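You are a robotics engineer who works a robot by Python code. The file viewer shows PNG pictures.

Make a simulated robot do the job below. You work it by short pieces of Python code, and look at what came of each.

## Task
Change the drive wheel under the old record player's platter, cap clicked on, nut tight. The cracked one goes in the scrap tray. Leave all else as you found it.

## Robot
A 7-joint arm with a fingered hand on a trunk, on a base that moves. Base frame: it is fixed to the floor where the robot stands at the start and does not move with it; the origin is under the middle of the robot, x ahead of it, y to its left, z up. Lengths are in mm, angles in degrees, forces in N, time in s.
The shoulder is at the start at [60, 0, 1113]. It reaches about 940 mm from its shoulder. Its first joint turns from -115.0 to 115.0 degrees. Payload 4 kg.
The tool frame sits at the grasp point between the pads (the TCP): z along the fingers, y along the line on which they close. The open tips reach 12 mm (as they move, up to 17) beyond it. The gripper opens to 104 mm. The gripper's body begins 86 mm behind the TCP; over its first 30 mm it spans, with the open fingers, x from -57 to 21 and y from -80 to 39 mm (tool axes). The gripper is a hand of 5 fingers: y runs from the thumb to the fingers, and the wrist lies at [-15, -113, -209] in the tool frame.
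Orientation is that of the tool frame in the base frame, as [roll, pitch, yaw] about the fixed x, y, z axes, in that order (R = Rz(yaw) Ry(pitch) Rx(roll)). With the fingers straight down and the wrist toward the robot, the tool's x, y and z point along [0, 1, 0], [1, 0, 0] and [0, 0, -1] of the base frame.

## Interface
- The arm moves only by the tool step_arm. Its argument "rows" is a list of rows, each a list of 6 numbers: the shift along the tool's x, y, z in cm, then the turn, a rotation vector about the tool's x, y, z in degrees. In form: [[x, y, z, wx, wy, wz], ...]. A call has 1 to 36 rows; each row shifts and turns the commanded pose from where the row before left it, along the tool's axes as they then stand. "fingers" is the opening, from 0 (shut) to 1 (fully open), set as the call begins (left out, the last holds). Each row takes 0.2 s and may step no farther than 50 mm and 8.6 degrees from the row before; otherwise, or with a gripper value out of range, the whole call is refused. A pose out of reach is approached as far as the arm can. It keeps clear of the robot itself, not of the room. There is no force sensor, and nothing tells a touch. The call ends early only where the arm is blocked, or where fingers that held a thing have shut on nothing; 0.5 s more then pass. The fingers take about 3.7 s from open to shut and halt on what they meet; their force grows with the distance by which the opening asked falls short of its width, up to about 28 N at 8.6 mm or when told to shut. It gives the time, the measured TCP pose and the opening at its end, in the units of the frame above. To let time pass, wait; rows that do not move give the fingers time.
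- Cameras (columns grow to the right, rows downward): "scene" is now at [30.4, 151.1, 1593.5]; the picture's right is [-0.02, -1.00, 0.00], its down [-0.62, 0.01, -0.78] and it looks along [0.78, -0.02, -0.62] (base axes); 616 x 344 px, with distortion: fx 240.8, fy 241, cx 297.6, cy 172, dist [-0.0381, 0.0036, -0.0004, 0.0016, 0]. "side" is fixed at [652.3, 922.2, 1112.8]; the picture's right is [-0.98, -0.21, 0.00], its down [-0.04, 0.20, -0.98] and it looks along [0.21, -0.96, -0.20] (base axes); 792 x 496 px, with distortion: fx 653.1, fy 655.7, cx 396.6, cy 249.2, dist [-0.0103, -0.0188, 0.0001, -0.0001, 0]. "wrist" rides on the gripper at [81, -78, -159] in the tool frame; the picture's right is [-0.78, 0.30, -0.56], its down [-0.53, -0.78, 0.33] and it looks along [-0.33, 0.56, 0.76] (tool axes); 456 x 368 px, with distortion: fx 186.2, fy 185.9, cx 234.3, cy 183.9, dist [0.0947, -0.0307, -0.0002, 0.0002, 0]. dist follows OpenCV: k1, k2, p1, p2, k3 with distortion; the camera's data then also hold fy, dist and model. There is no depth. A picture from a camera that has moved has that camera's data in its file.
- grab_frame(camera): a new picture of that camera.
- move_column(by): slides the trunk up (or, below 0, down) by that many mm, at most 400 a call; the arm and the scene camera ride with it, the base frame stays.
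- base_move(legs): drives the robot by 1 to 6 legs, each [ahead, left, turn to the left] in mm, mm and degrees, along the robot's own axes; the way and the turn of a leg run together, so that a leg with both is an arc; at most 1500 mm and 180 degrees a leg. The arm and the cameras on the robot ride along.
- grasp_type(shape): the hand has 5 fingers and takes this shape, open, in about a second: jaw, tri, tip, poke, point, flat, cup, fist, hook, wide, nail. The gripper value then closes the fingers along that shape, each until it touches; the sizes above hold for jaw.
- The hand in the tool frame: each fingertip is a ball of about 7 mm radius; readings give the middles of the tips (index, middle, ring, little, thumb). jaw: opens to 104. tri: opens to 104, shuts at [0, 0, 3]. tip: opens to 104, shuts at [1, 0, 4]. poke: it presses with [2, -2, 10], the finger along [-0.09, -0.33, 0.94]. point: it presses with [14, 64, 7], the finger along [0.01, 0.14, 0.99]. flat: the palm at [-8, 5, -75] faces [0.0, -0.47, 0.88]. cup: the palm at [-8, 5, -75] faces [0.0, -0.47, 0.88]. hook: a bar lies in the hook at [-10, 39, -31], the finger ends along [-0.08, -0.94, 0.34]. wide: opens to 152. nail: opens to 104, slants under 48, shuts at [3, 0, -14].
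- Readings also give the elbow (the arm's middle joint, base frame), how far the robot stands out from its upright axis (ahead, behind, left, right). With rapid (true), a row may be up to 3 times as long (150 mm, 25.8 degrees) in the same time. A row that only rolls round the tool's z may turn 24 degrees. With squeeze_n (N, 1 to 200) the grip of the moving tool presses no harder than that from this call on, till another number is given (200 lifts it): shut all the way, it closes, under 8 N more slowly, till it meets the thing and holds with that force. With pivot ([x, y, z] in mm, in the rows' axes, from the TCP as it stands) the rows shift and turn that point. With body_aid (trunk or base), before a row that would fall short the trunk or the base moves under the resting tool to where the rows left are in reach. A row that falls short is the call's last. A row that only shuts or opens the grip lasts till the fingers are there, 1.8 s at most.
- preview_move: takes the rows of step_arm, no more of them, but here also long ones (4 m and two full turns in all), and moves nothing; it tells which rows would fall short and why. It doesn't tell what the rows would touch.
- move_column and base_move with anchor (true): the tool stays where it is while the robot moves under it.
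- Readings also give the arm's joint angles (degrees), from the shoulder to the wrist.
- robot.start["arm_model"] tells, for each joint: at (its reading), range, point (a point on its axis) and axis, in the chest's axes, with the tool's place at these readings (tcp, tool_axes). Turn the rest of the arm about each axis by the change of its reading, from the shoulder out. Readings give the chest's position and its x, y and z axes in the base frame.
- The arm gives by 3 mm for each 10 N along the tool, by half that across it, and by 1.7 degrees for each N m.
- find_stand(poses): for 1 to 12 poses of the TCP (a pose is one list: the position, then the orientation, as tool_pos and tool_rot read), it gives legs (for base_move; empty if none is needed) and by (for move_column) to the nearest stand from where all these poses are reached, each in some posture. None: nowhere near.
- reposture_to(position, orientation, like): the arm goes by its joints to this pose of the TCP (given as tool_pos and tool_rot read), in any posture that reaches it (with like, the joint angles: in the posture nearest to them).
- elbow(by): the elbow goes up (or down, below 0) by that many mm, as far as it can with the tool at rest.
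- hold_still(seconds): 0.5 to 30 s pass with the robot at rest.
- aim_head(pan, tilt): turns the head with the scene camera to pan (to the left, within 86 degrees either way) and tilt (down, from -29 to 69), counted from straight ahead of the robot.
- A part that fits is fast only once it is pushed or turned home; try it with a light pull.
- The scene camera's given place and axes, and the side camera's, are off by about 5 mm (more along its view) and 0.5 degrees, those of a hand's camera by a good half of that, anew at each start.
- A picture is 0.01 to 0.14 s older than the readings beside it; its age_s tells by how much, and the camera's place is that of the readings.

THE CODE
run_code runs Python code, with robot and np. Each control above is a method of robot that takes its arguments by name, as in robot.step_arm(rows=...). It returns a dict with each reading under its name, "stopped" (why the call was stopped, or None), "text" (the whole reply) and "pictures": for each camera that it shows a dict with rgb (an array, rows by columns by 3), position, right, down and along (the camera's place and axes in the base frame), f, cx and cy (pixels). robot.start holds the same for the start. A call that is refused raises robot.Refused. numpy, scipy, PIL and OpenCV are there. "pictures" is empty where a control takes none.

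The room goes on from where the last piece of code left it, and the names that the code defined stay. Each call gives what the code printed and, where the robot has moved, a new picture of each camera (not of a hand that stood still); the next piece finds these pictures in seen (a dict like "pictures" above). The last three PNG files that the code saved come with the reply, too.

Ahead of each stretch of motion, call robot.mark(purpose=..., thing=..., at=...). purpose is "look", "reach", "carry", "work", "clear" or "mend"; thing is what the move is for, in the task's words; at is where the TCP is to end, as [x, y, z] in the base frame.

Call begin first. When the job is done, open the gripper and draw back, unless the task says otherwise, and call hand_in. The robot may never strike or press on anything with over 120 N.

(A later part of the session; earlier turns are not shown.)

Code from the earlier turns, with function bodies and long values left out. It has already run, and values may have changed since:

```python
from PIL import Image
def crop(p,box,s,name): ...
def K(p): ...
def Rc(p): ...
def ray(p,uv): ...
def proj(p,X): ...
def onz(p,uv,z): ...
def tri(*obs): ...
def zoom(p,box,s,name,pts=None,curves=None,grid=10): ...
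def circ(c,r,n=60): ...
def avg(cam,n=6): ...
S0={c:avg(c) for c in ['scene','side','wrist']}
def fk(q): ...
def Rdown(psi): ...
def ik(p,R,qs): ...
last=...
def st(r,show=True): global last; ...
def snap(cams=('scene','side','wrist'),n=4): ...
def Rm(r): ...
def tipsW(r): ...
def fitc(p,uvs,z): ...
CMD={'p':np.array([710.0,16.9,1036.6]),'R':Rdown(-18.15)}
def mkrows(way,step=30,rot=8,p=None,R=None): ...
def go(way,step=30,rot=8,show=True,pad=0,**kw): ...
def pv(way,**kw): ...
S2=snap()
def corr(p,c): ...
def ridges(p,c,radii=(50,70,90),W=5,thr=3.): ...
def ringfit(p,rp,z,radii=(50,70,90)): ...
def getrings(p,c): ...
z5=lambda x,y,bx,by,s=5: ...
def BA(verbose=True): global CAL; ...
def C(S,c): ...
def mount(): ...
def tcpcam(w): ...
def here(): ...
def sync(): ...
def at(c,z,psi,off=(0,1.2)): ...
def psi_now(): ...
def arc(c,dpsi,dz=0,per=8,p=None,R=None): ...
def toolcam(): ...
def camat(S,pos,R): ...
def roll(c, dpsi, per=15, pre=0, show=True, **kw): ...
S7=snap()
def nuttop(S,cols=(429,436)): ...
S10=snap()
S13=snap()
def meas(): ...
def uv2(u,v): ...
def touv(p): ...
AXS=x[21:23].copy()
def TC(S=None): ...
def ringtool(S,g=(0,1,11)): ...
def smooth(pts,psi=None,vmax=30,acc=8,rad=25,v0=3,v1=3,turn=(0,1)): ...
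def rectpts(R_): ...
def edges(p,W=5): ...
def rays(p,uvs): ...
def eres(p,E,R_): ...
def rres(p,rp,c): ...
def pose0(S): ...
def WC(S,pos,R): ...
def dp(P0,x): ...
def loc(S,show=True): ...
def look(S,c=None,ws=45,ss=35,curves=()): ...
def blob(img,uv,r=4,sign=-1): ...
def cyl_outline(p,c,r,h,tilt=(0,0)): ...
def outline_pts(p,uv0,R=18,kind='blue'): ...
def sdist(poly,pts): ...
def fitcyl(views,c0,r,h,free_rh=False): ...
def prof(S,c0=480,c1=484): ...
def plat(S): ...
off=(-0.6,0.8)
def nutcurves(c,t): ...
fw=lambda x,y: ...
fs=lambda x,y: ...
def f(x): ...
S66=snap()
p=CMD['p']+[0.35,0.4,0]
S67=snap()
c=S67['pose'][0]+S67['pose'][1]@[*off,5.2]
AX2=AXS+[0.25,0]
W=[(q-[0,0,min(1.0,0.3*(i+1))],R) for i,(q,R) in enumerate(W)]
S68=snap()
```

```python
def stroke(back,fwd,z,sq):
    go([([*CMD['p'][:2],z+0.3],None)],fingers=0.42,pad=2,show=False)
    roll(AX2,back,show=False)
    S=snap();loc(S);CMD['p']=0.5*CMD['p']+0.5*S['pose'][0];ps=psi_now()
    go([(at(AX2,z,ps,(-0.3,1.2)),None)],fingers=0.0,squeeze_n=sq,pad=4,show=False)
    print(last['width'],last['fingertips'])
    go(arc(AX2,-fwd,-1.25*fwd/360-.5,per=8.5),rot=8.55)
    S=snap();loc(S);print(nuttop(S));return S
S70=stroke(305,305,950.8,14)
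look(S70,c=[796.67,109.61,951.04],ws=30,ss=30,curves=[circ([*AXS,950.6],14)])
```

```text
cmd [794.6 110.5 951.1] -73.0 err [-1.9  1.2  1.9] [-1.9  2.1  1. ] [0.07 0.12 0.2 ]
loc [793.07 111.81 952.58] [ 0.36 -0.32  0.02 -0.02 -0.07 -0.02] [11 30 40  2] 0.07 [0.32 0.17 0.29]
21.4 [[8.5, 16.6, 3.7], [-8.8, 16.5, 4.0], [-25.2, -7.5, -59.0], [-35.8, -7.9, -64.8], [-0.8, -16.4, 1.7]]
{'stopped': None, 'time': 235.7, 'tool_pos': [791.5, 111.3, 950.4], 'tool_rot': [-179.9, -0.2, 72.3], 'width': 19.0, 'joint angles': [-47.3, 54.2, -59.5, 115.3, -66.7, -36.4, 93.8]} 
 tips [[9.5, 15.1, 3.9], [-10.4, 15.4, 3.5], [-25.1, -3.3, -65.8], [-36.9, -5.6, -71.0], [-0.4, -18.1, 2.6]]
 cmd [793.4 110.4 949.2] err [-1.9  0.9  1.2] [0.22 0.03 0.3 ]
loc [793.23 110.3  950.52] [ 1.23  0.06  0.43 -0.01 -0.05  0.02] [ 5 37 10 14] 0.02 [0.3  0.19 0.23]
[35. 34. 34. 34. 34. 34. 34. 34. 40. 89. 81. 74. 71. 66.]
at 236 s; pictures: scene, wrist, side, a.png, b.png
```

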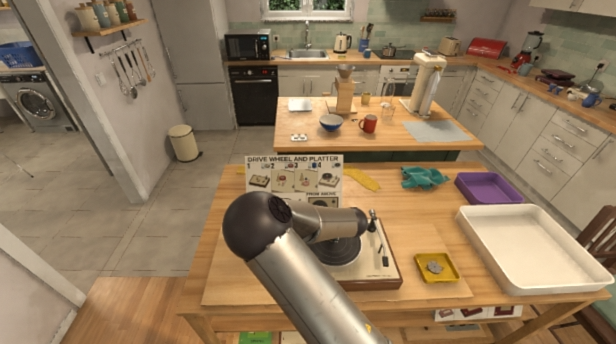

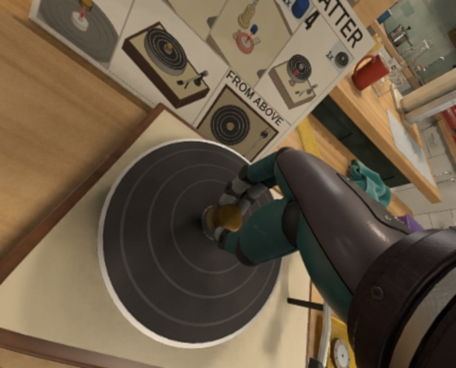

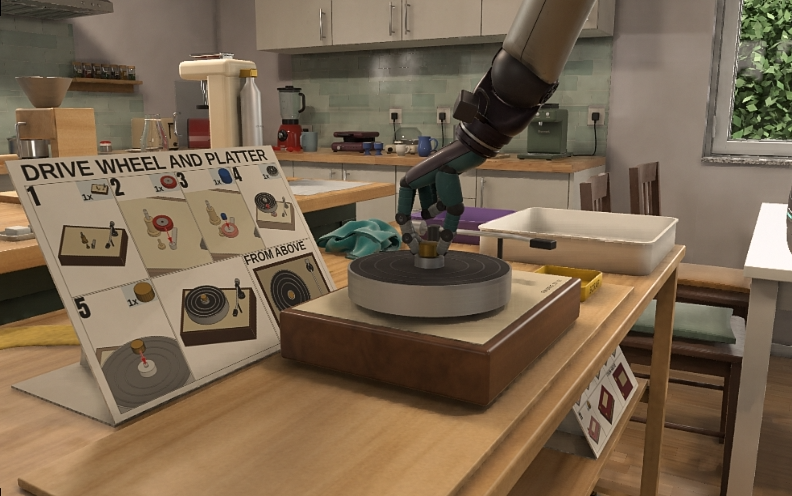

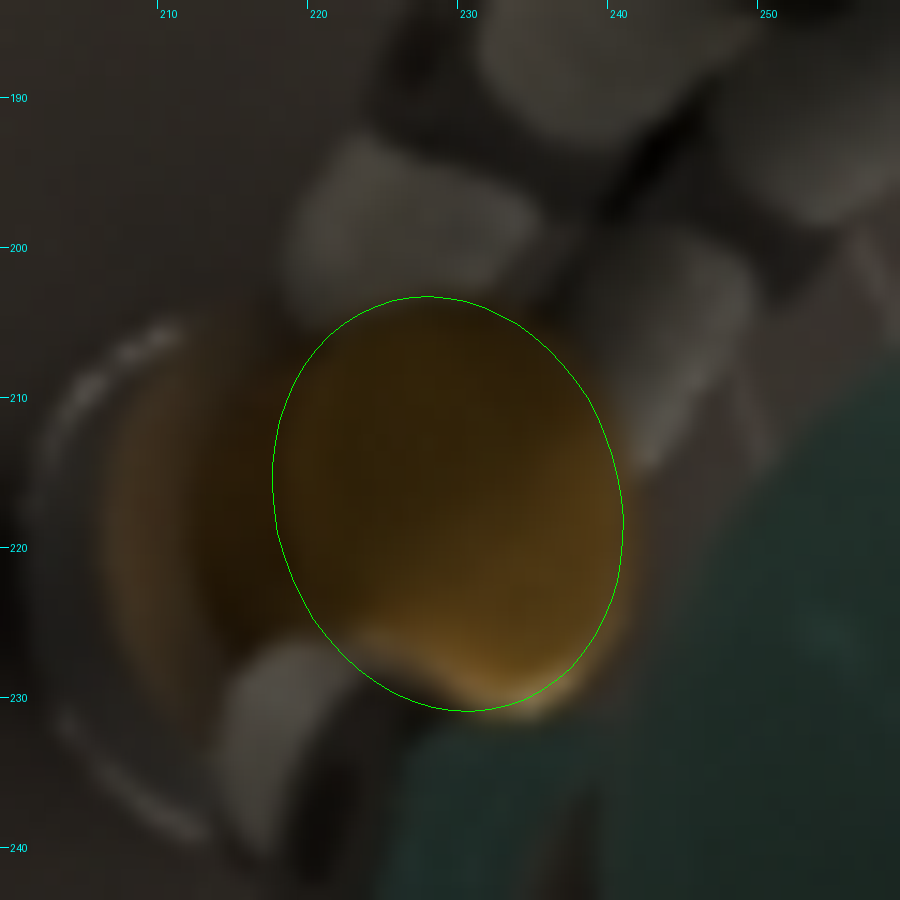

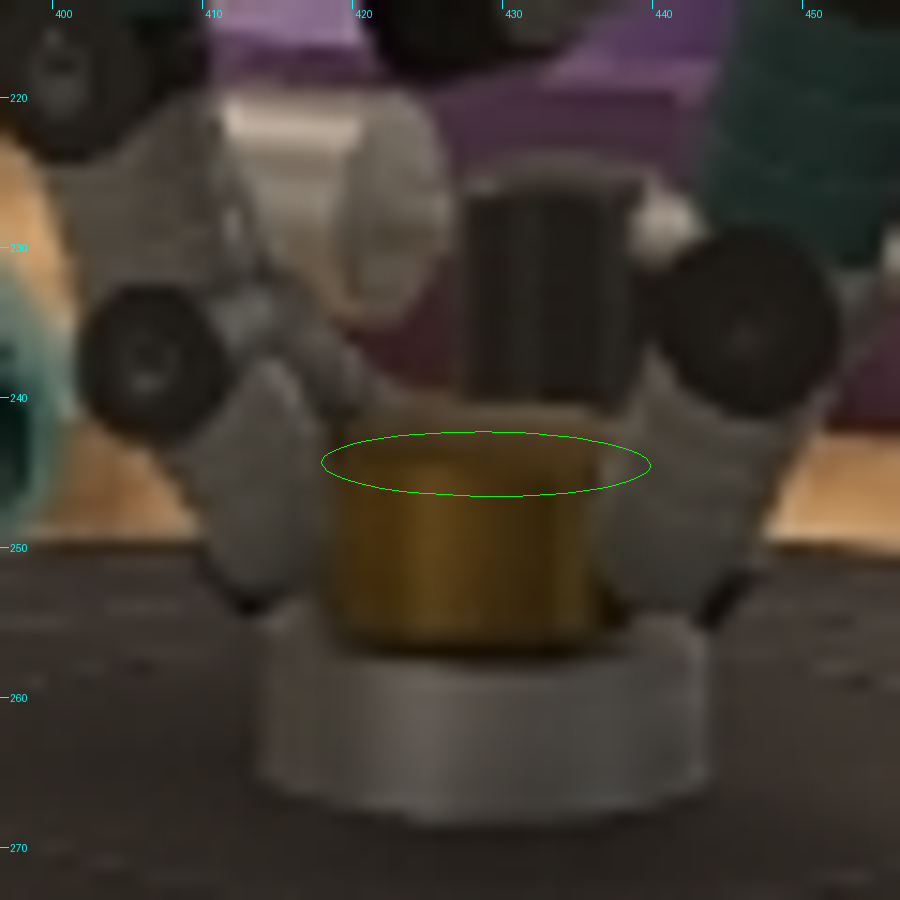

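```python
S72=stroke(305,305,950.4,14)
print(nuttop(S0))
look(S72,c=[796.67,109.61,951.04],ws=30,ss=30,curves=[circ([*AXS,950.6],14)])
```

```text
cmd [794.4 111.  950.7] -73.0 err [-1.   0.9  2. ] [-0.3  0.7  2.1] [ 0.12 -0.07  0.1 ]
loc [793.65 111.19 952.75] [-0.07 -0.62  0.02 -0.04 -0.03  0.01] [11 30 40  2] 0.06 [0.27 0.18 0.28]
19.6 [[10.2, 16.3, 4.3], [-8.9, 16.4, 4.5], [-25.4, -6.9, -59.2], [-36.2, -7.2, -65.2], [0.3, -19.2, 2.7]]
{'stopped': None, 'time': 251.1, 'tool_pos': [794.1, 110.2, 950.1], 'tool_rot': [-180.0, -0.1, 72.1], 'width': 17.8, 'joint angles': [-47.5, 54.0, -59.6, 115.5, -66.6, -36.1, 93.7]} 
 tips [[8.9, 16.5, 3.9], [-8.9, 16.4, 4.5], [-24.4, -5.6, -65.6], [-36.2, -6.5, -70.0], [-1.8, -17.5, 3.2]]
 cmd [793.4 110.4 948.8] err [ 0.7 -0.2  1.3] [ 0.1  -0.03  0.1 ]
loc [793.31 110.09 950.96] [-0.26 -0.58  0.93 -0.06  0.    0.12] [ 5 37 11 15] 0.04 [0.27 0.21 0.23]
[35. 35. 34. 35. 35. 35. 35. 35. 34. 43. 94. 79. 72. 71.]
[ 37.  37.  37.  36.  36.  36.  36.  36.  36.  36.  91. 102.  94.  94.]
at 251 s; pictures: scene, wrist, side, a.png, b.png
```

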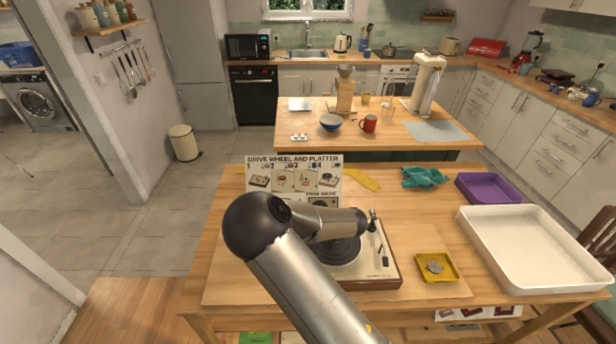

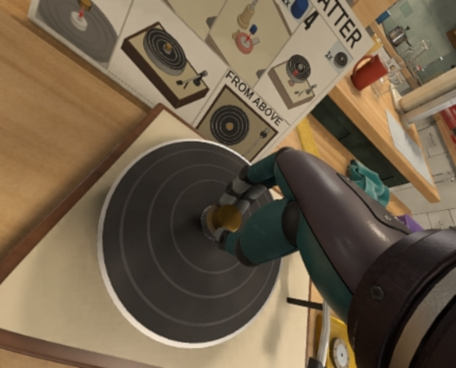

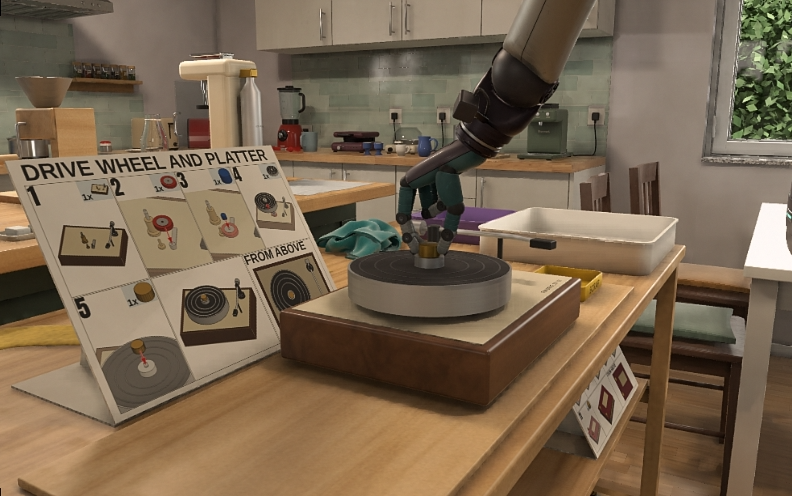

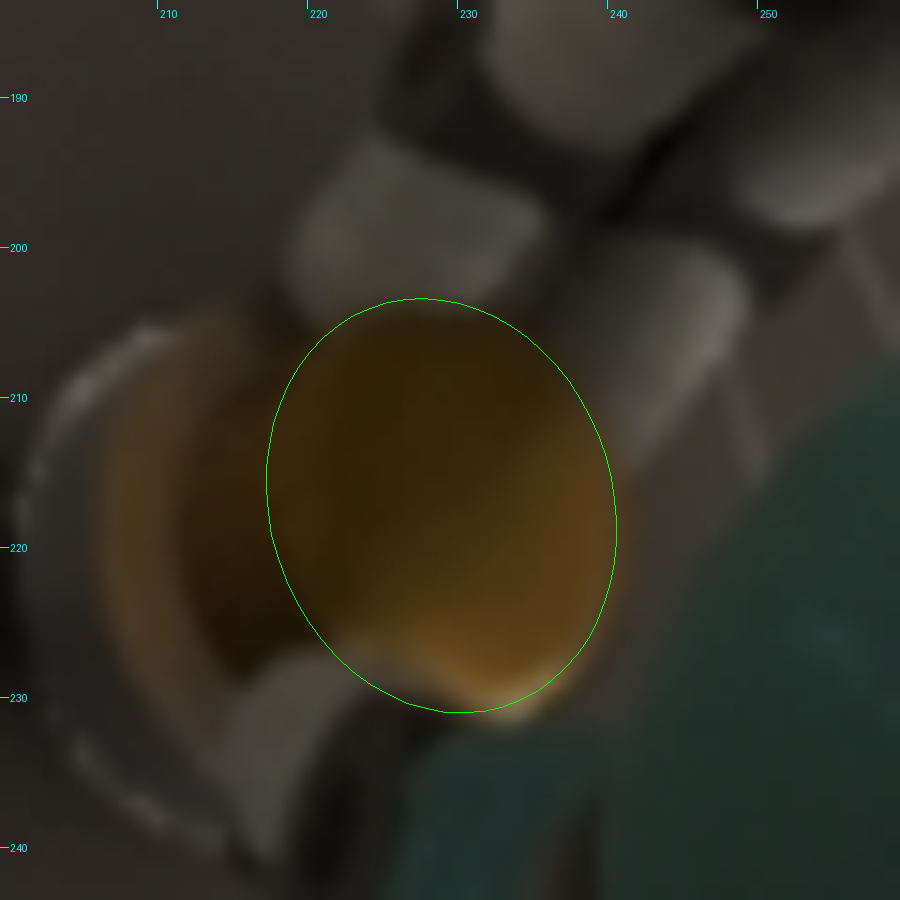

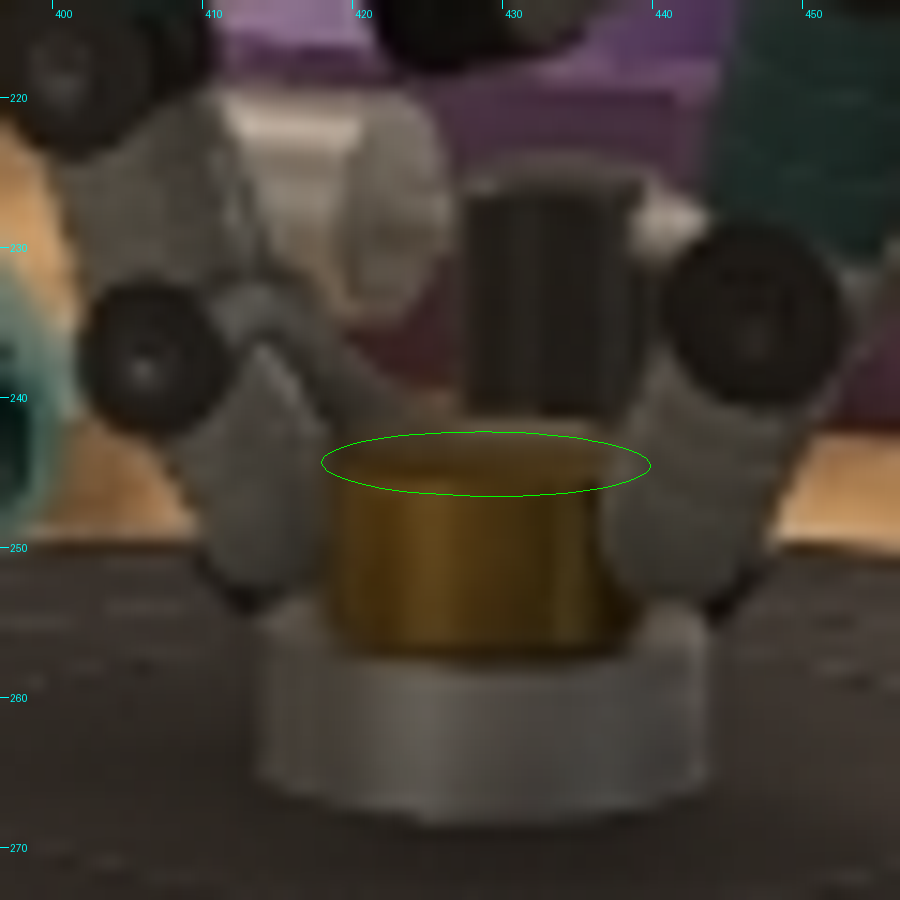

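```python
go([([*CMD['p'][:2],949.8],None)],fingers=0.42,pad=2,show=False)
roll(AX2,290,show=False)
S73=snap();loc(S73);CMD['p']=0.4*CMD['p']+0.6*S73['pose'][0];ps=psi_now()
go([(at(AX2,949.2,ps,(-0.3,1.4)),None)],fingers=0.0,squeeze_n=200,pad=5)
S74=snap();loc(S74)
go(arc(AX2,-150,-0.4,per=8.4),rot=8.55)
S75=snap();loc(S75)
def yaw(S): y=S['pose'][1][:,1];return np.degrees(np.arctan2(y[1],y[0]))
print(yaw(S75)-psi_now())
ims=[zoom(S['wrist'],(200,175,270,255),9,'t.png') for S in (S74,S75)]
Image.fromarray(np.hstack([np.array(i) for i in ims])).save('t.png')
```

```text
cmd [794.7 111.  949.8] -88.0 err [-0.2  0.2  3.8] [ 0.2 -0.5  2.4] [-0.3   0.09  0.5 ]
loc [794.36 110.93 953.13] [-0.34  0.1   0.22  0.03  0.02 -0.01] [ 5 23 40  0] 0.03 [0.25 0.19 0.33]
{'stopped': None, 'time': 259.6, 'tool_pos': [794.8, 111.8, 948.7], 'tool_rot': [179.9, 0.0, 2.3], 'width': 18.5, 'joint angles': [-61.6, 70.6, -70.0, 99.6, -140.5, -42.5, -121.9]} 
 tips [[9.0, 15.2, 2.9], [-9.5, 17.8, 4.5], [-23.9, -7.1, -62.9], [-36.4, -7.8, -69.2], [0.8, -17.0, 2.4]]
 cmd [794.7 111.2 949.2] err [ 0.1  0.6 -0.5] [-0.1 -0.   0.3]
loc [795.27 111.27 949.55] [ 0.56 -0.27  0.76 -0.05 -0.04  0.06] [ 5 23 39  3] 0.05 [0.25 0.18 0.29]
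{'stopped': None, 'time': 263.8, 'tool_pos': [792.3, 107.3, 949.7], 'tool_rot': [179.7, -0.4, -147.7], 'width': 17.9, 'joint angles': [-21.9, 70.8, -54.1, 65.6, -119.2, -105.2, 8.9]} 
 tips [[9.9, 15.3, 4.5], [-8.7, 16.6, 4.1], [-24.3, -4.4, -66.7], [-37.3, -4.8, -71.4], [-0.6, -16.7, 2.5]]
 cmd [794.9 108.4 948.8] err [-2.6 -1.1  0.9] [0.04 0.5  0.3 ]
loc [794.3  107.87 949.08] [ 1.23  0.3  -0.1  -0.   -0.04 -0.01] [25  8 18  0] 0.06 [0.31 0.41 0.21]
0.18163108800783334
at 264 s; pictures: scene, wrist, side, t.png
```

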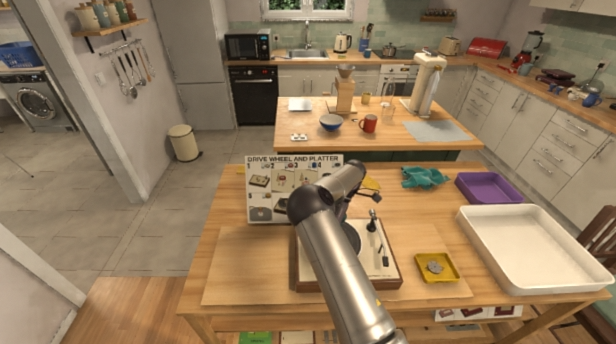

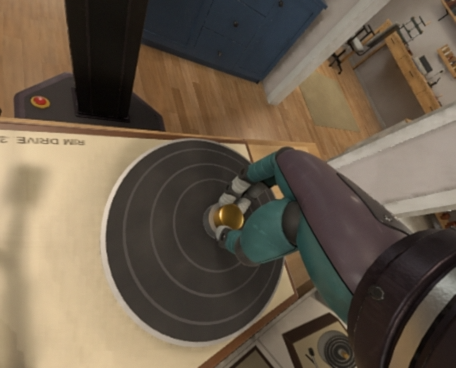

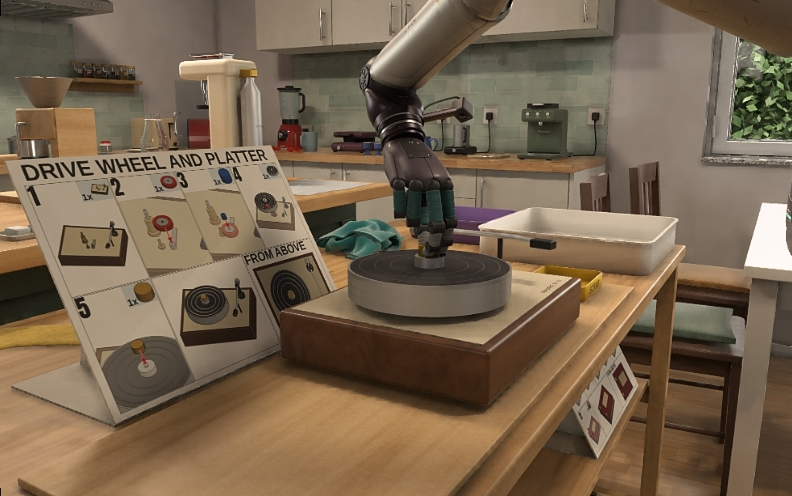

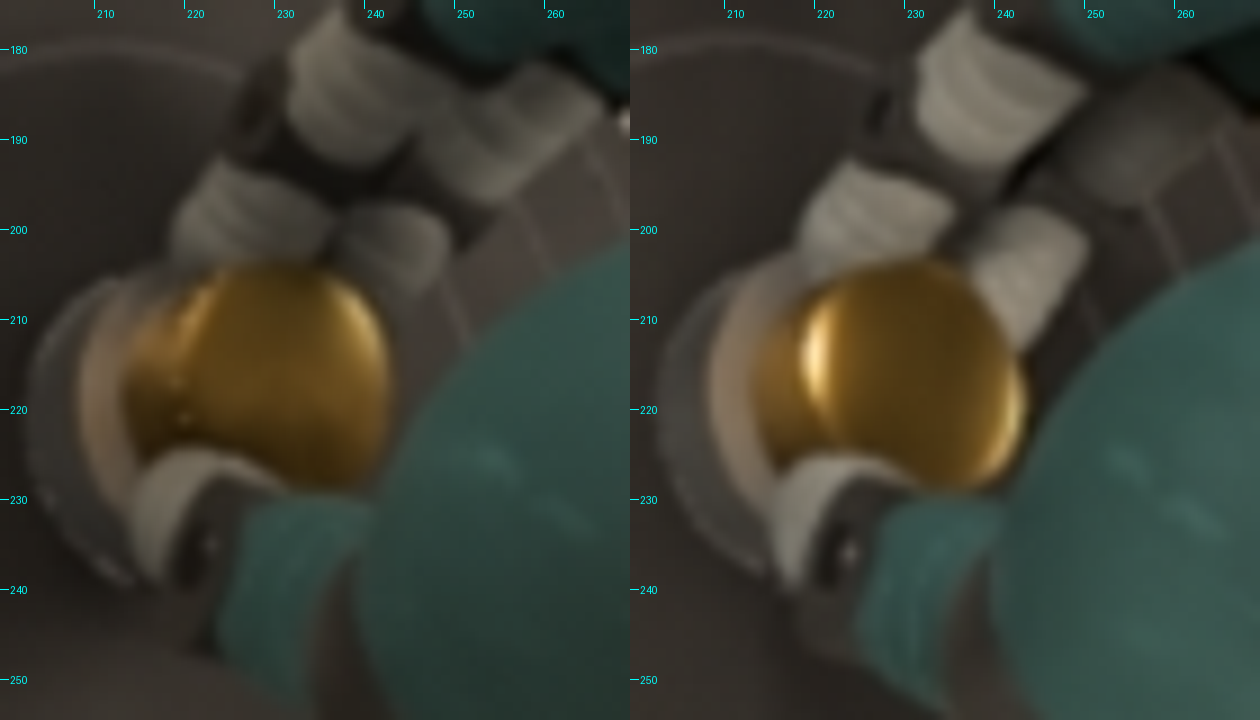

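```python
go(arc(AX2,-50,-0.1,per=6.3),rot=8.55)
S76=snap();loc(S76)
print(yaw(S76)-psi_now())
ims=[zoom(S['wrist'],(200,175,270,255),9,'t.png') for S in (S75,S76)]
Image.fromarray(np.hstack([np.array(i) for i in ims])).save('t.png')
```

```text
{'stopped': None, 'time': 265.8, 'tool_pos': [790.7, 110.1, 950.0], 'tool_rot': [179.6, -0.5, 163.0], 'width': 17.8, 'joint angles': [-22.8, 63.8, -54.6, 85.4, -98.9, -90.3, 37.3]} 
 tips [[9.6, 14.7, 3.6], [-5.7, 18.8, 3.9], [-24.3, -4.4, -66.7], [-37.3, -4.8, -71.4], [-2.0, -15.7, 1.5]]
 cmd [793.7 108.5 948.7] err [-3.   1.6  1.3] [0.53 0.36 1.  ]
loc [791.51 108.22 949.26] [ 0.7  -1.3  -0.54 -0.03 -0.03  0.07] [26 11  3  0] 0.06 [0.22 0.64 0.44]
1.0663319404311693
at 266 s; pictures: scene, wrist, side, t.png
```

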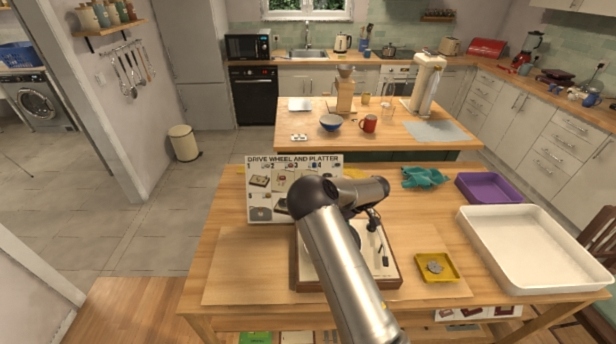

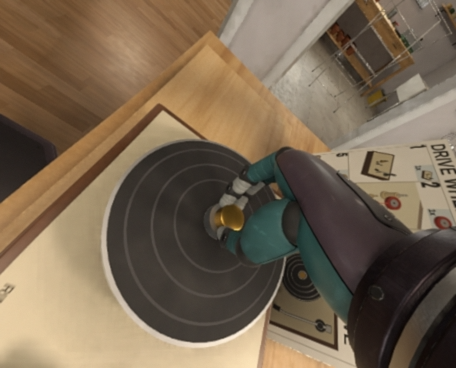

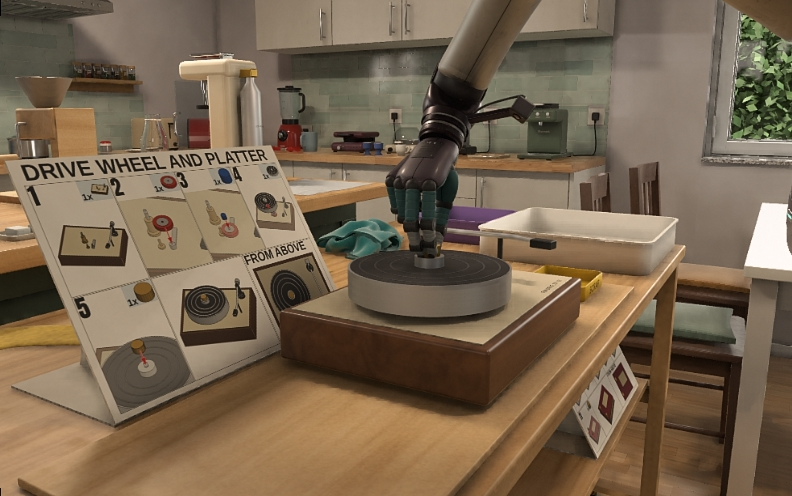

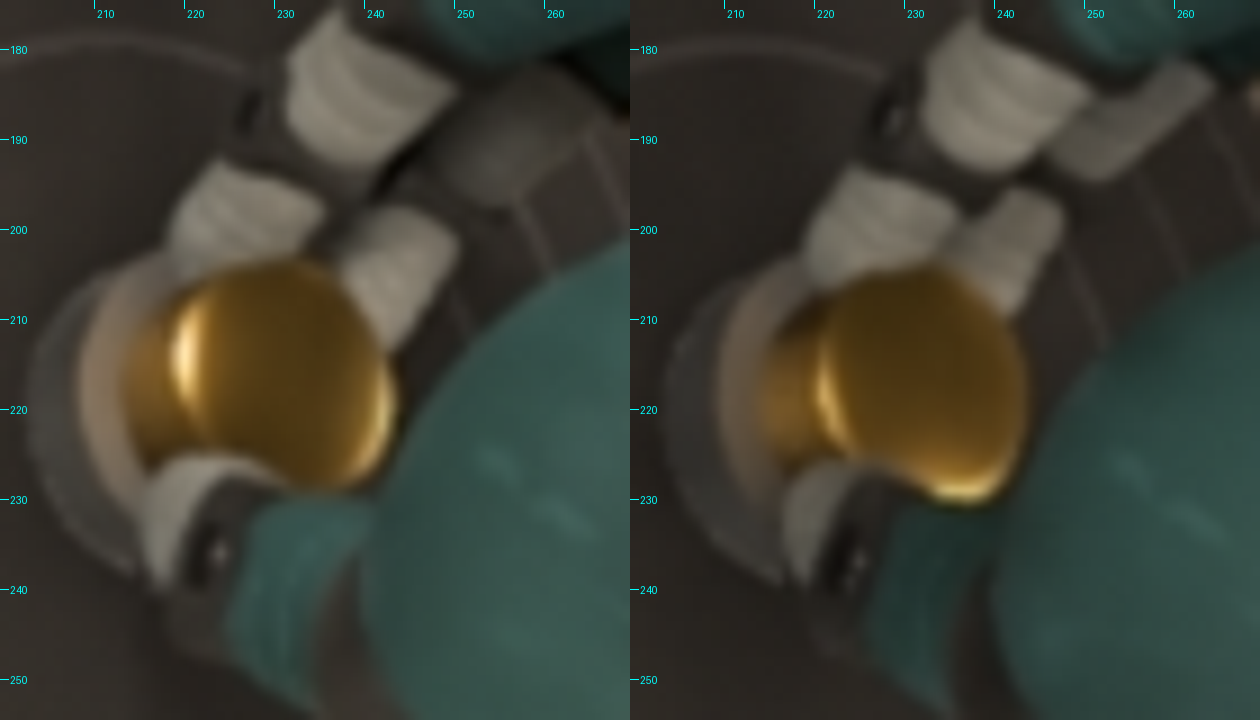

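```python
go(arc(AX2,-25,0,per=5),rot=8.55)
S77=snap();loc(S77)
print(yaw(S77)-psi_now())
ims=[zoom(S['wrist'],(200,175,270,255),9,'t.png') for S in (S76,S77)]
Image.fromarray(np.hstack([np.array(i) for i in ims])).save('t.png')
```

```text
{'stopped': None, 'time': 267.4, 'tool_pos': [792.9, 107.9, 948.6], 'tool_rot': [179.8, -0.3, 137.7], 'width': 16.1, 'joint angles': [-26.6, 59.7, -55.7, 96.9, -88.4, -78.6, 50.0]} 
 tips [[10.4, 16.2, 3.4], [-12.5, 13.5, 2.2], [-24.3, -4.4, -66.7], [-37.3, -4.8, -71.4], [3.2, -15.0, 2.1]]
 cmd [793.3 108.9 948.7] err [-0.4 -1.  -0.1] [0.35 0.09 0.7 ]
loc [792.83 107.39 948.9 ] [ 0.17 -0.01  0.01  0.02  0.03 -0.01] [24 16  0  0] 0.07 [0.19 0.41 0.51]
0.6765224025953813
at 267 s; pictures: scene, wrist, side, t.png
```

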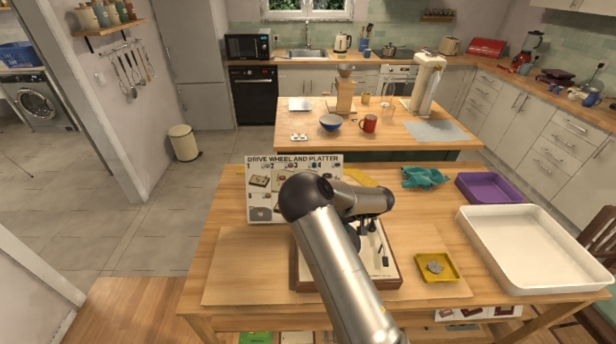

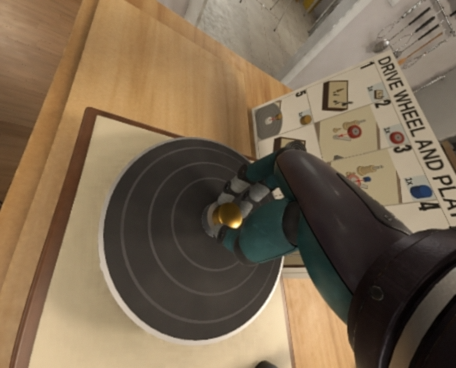

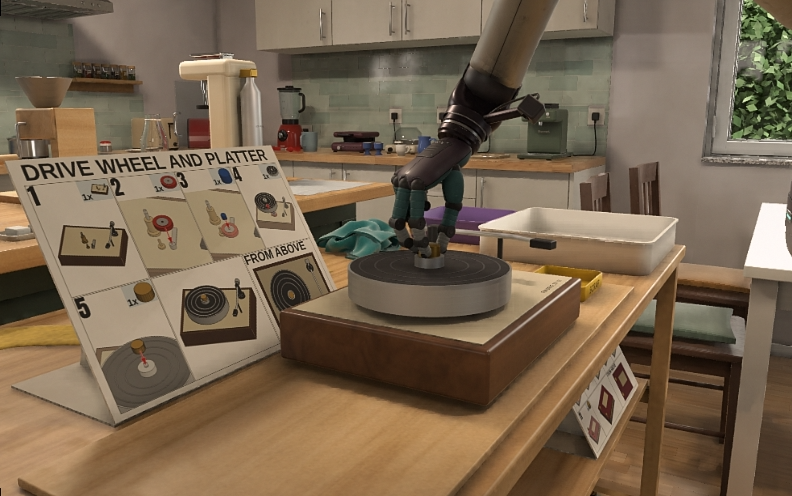

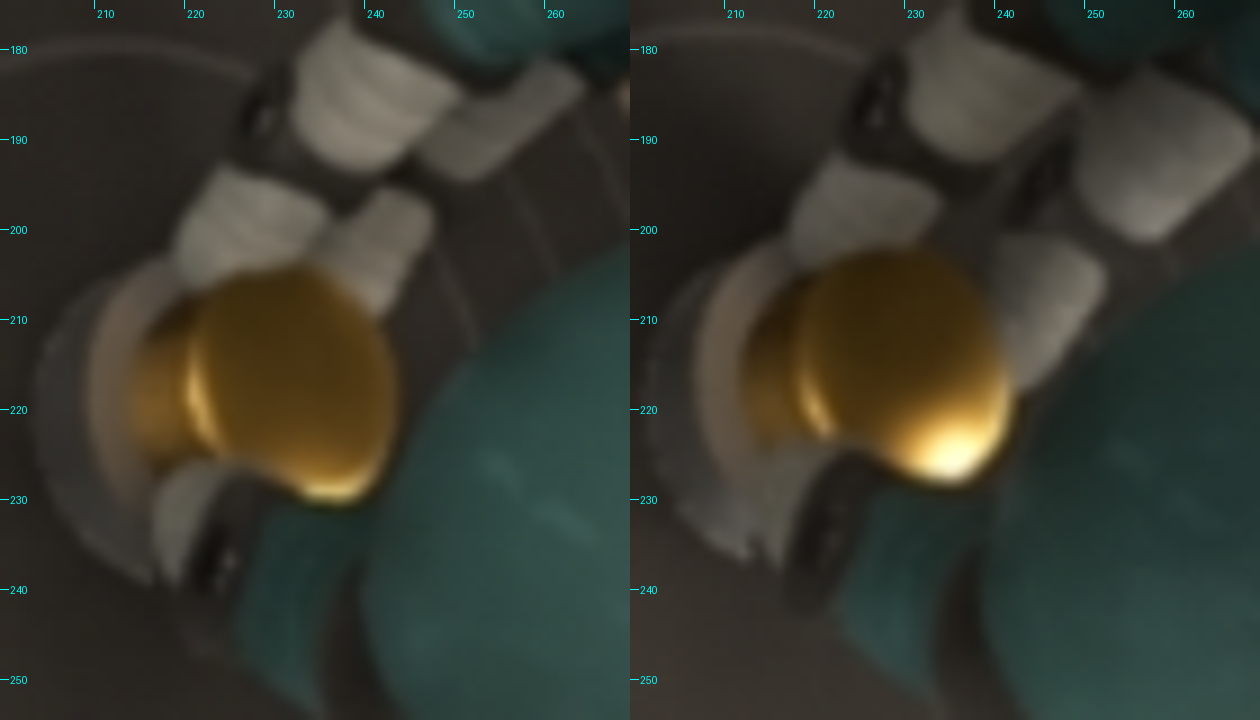

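```python
for S in (S0,S2,S72,S77): print(nuttop(S,(429,434)))
ims=[zoom(S['side'],(408,228,450,272),14,'t.png') for S in (S2,S77)]
Image.fromarray(np.hstack([np.array(i) for i in ims])).save('t.png')
```

```text
[ 38.  37.  37.  36.  36.  36.  37.  36.  36.  37. 103.  99.  92.  91.]
[37. 36. 35. 35. 35. 35. 35. 36. 35. 35. 98. 94. 86. 85.]
[36. 36. 35. 36. 35. 35. 35. 36. 35. 47. 94. 79. 72. 70.]
[37. 37. 36. 36. 36. 36. 36. 36. 35. 35. 84. 88. 75. 72.]
at 267 s; pictures: t.png
```

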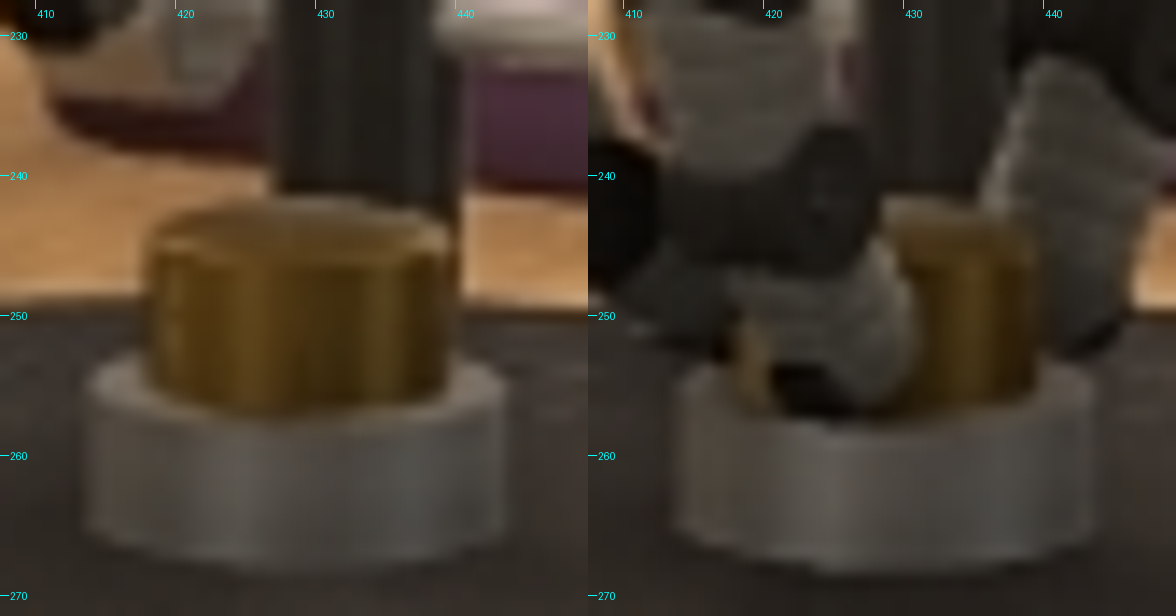

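```python
END=[*uv2(600,250),1080]
robot.mark(purpose='clear',thing='nut',at=[round(v) for v in END])
p=CMD['p'].copy()
go([(p,None),(p,None),(p,None),(p+[0,0,3],None),(p+[0,0,12],None)],fingers=0.5,show=False)
W=smooth([[p[0],p[1],1020],END],psi=10,vmax=30,acc=8,rad=35,v0=10,v1=3,turn=(.25,1))
go(W,fingers=1.0)
SF=snap()
for S in (S0,SF): print(nuttop(S,(429,434)))
ims=[zoom(S['side'],(270,200,640,420),3,'t.png',grid=0) for S in (S0,SF)]
Image.fromarray(np.vstack([np.array(i) for i in ims])).save('t.png')
d=np.abs(SF['side']['rgb'].astype(float)-S0['side']['rgb']).mean(2);Image.fromarray(np.clip(d*5,0,255).astype(np.uint8)).resize((1188,744)).save('a.png')
zoom(SF['wrist'],(0,0,456,368),3,'b.png',grid=0)
```

```text
{'stopped': None, 'time': 272.7, 'tool_pos': [646.5, 48.8, 1083.1], 'tool_rot': [-179.8, 0.2, 100.4], 'width': 97.4, 'joint angles': [-41.5, 37.1, -87.2, 122.8, -98.5, -72.0, 68.1]} 
 tips [[9.4, 57.4, 3.3], [-9.0, 59.1, 4.0], [-24.4, -7.1, -56.2], [-37.2, -8.9, -61.5], [-0.2, -58.8, 2.2]]
 cmd [ 647.9   52.4 1080. ] err [-1.4 -3.6  3.1] [-0.23  0.16  0.4 ]
[ 38.  37.  37.  36.  36.  36.  37.  36.  36.  37. 103.  99.  92.  91.]
[38. 37. 37. 36. 36. 36. 36. 36. 35. 36. 96. 94. 86. 88.]
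at 274 s; pictures: scene, wrist, side, t.png, a.png, b.png
```

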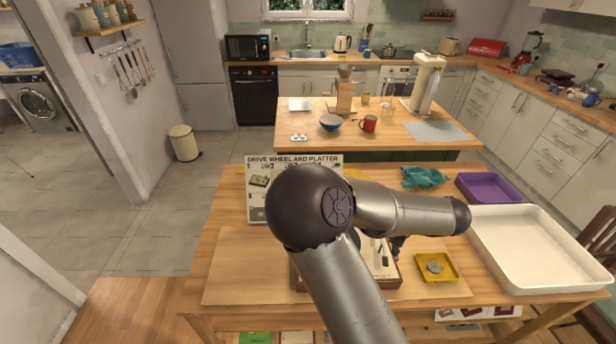

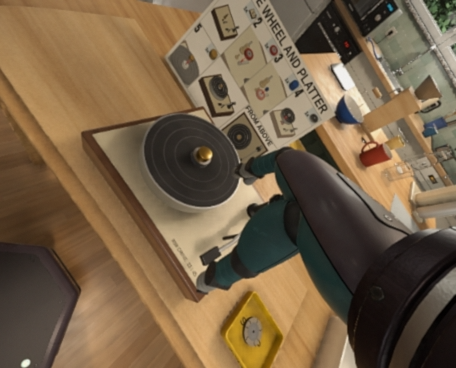

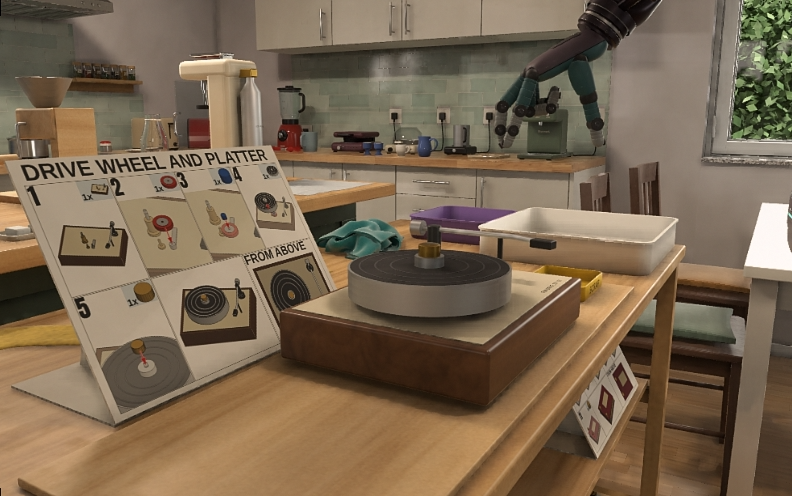

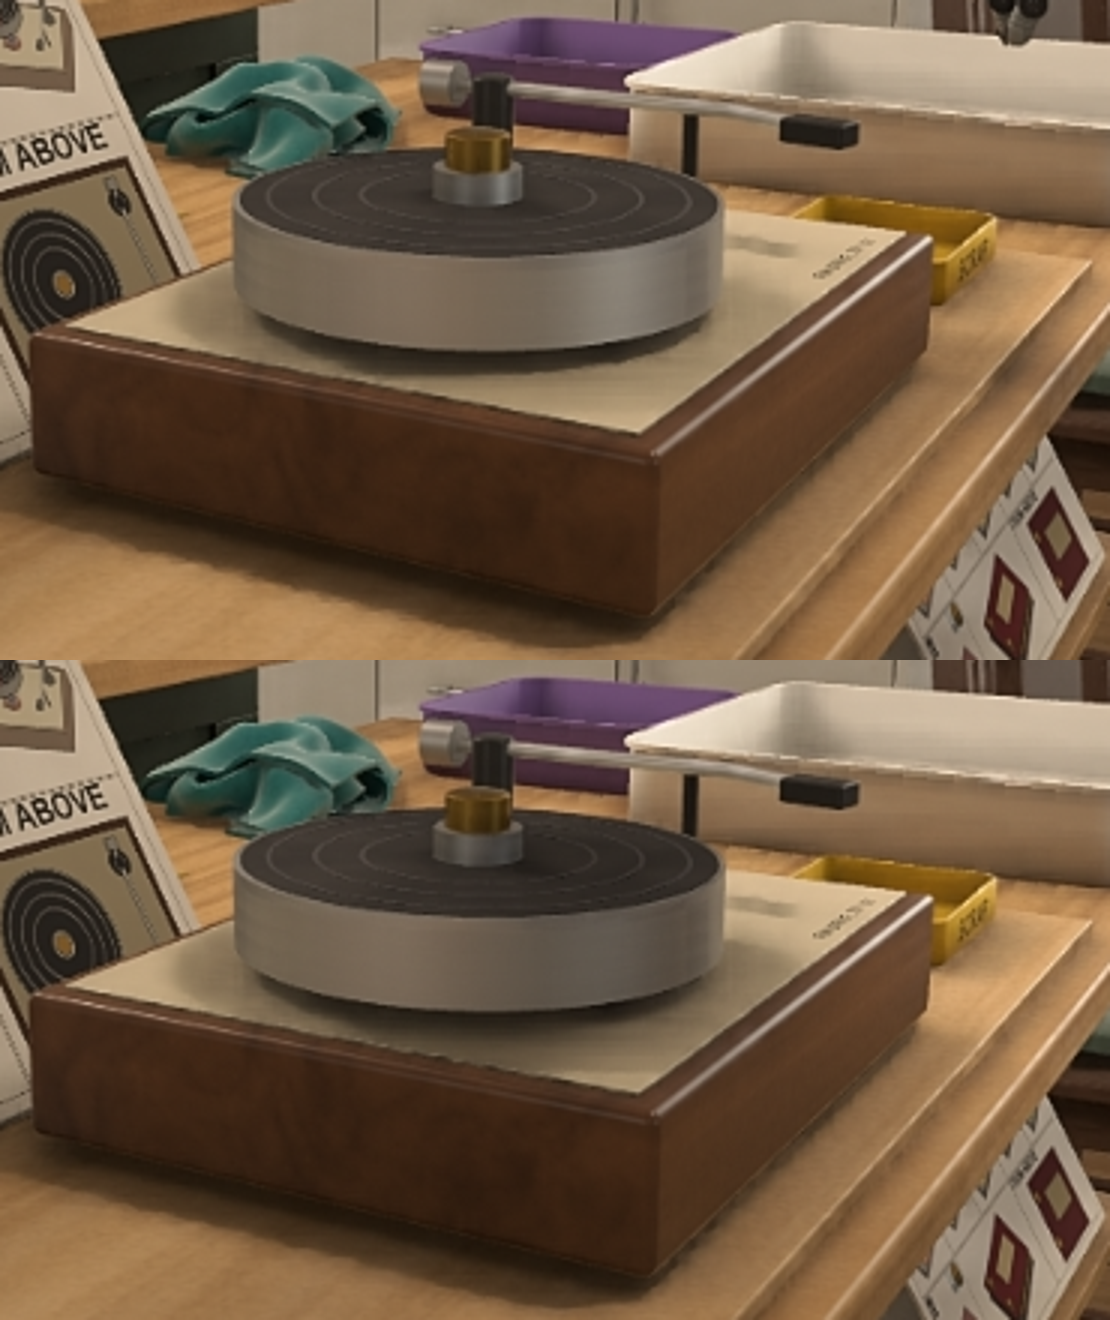

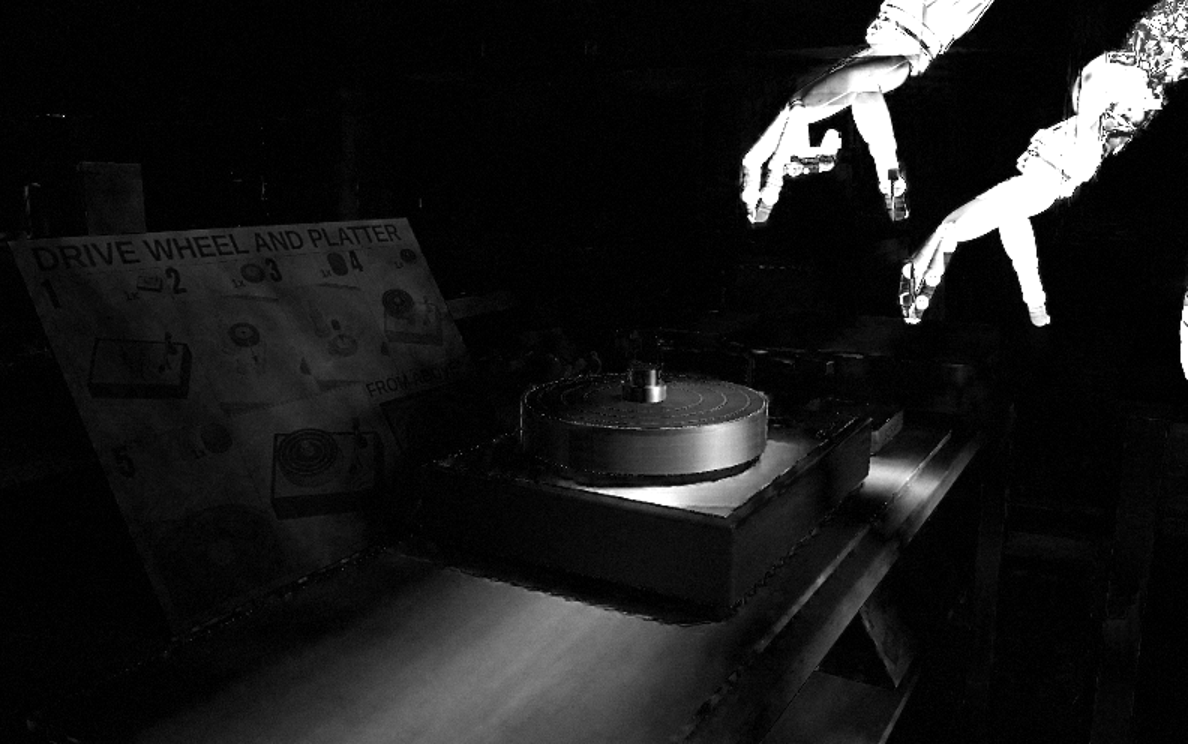

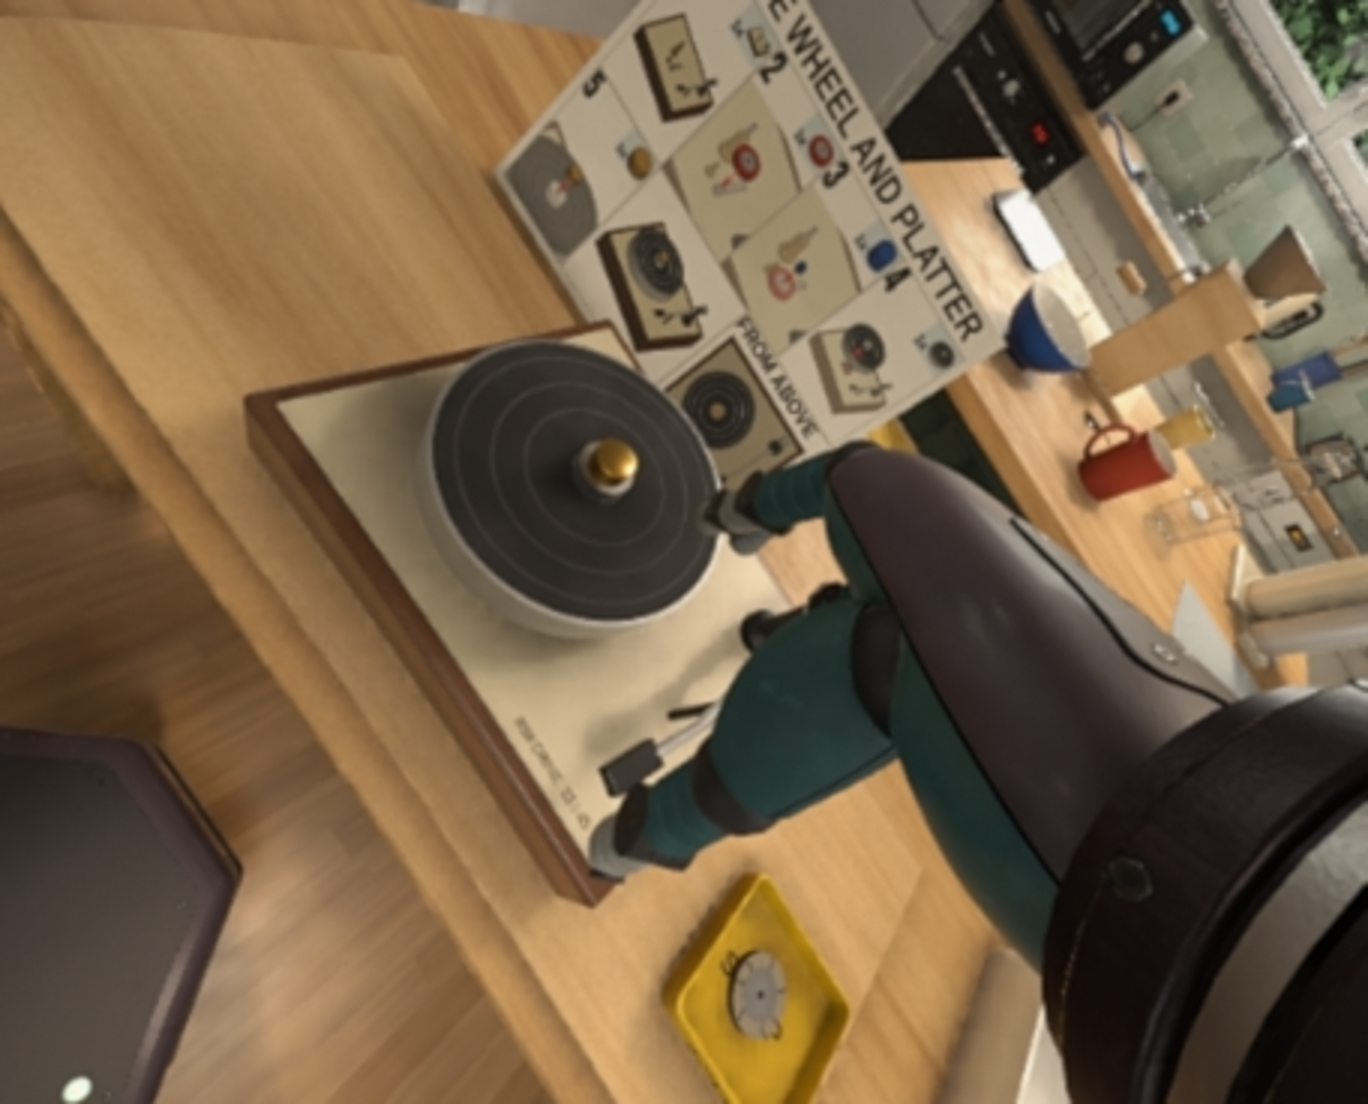

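Request:
hand_in()

```text
Handed in.
```

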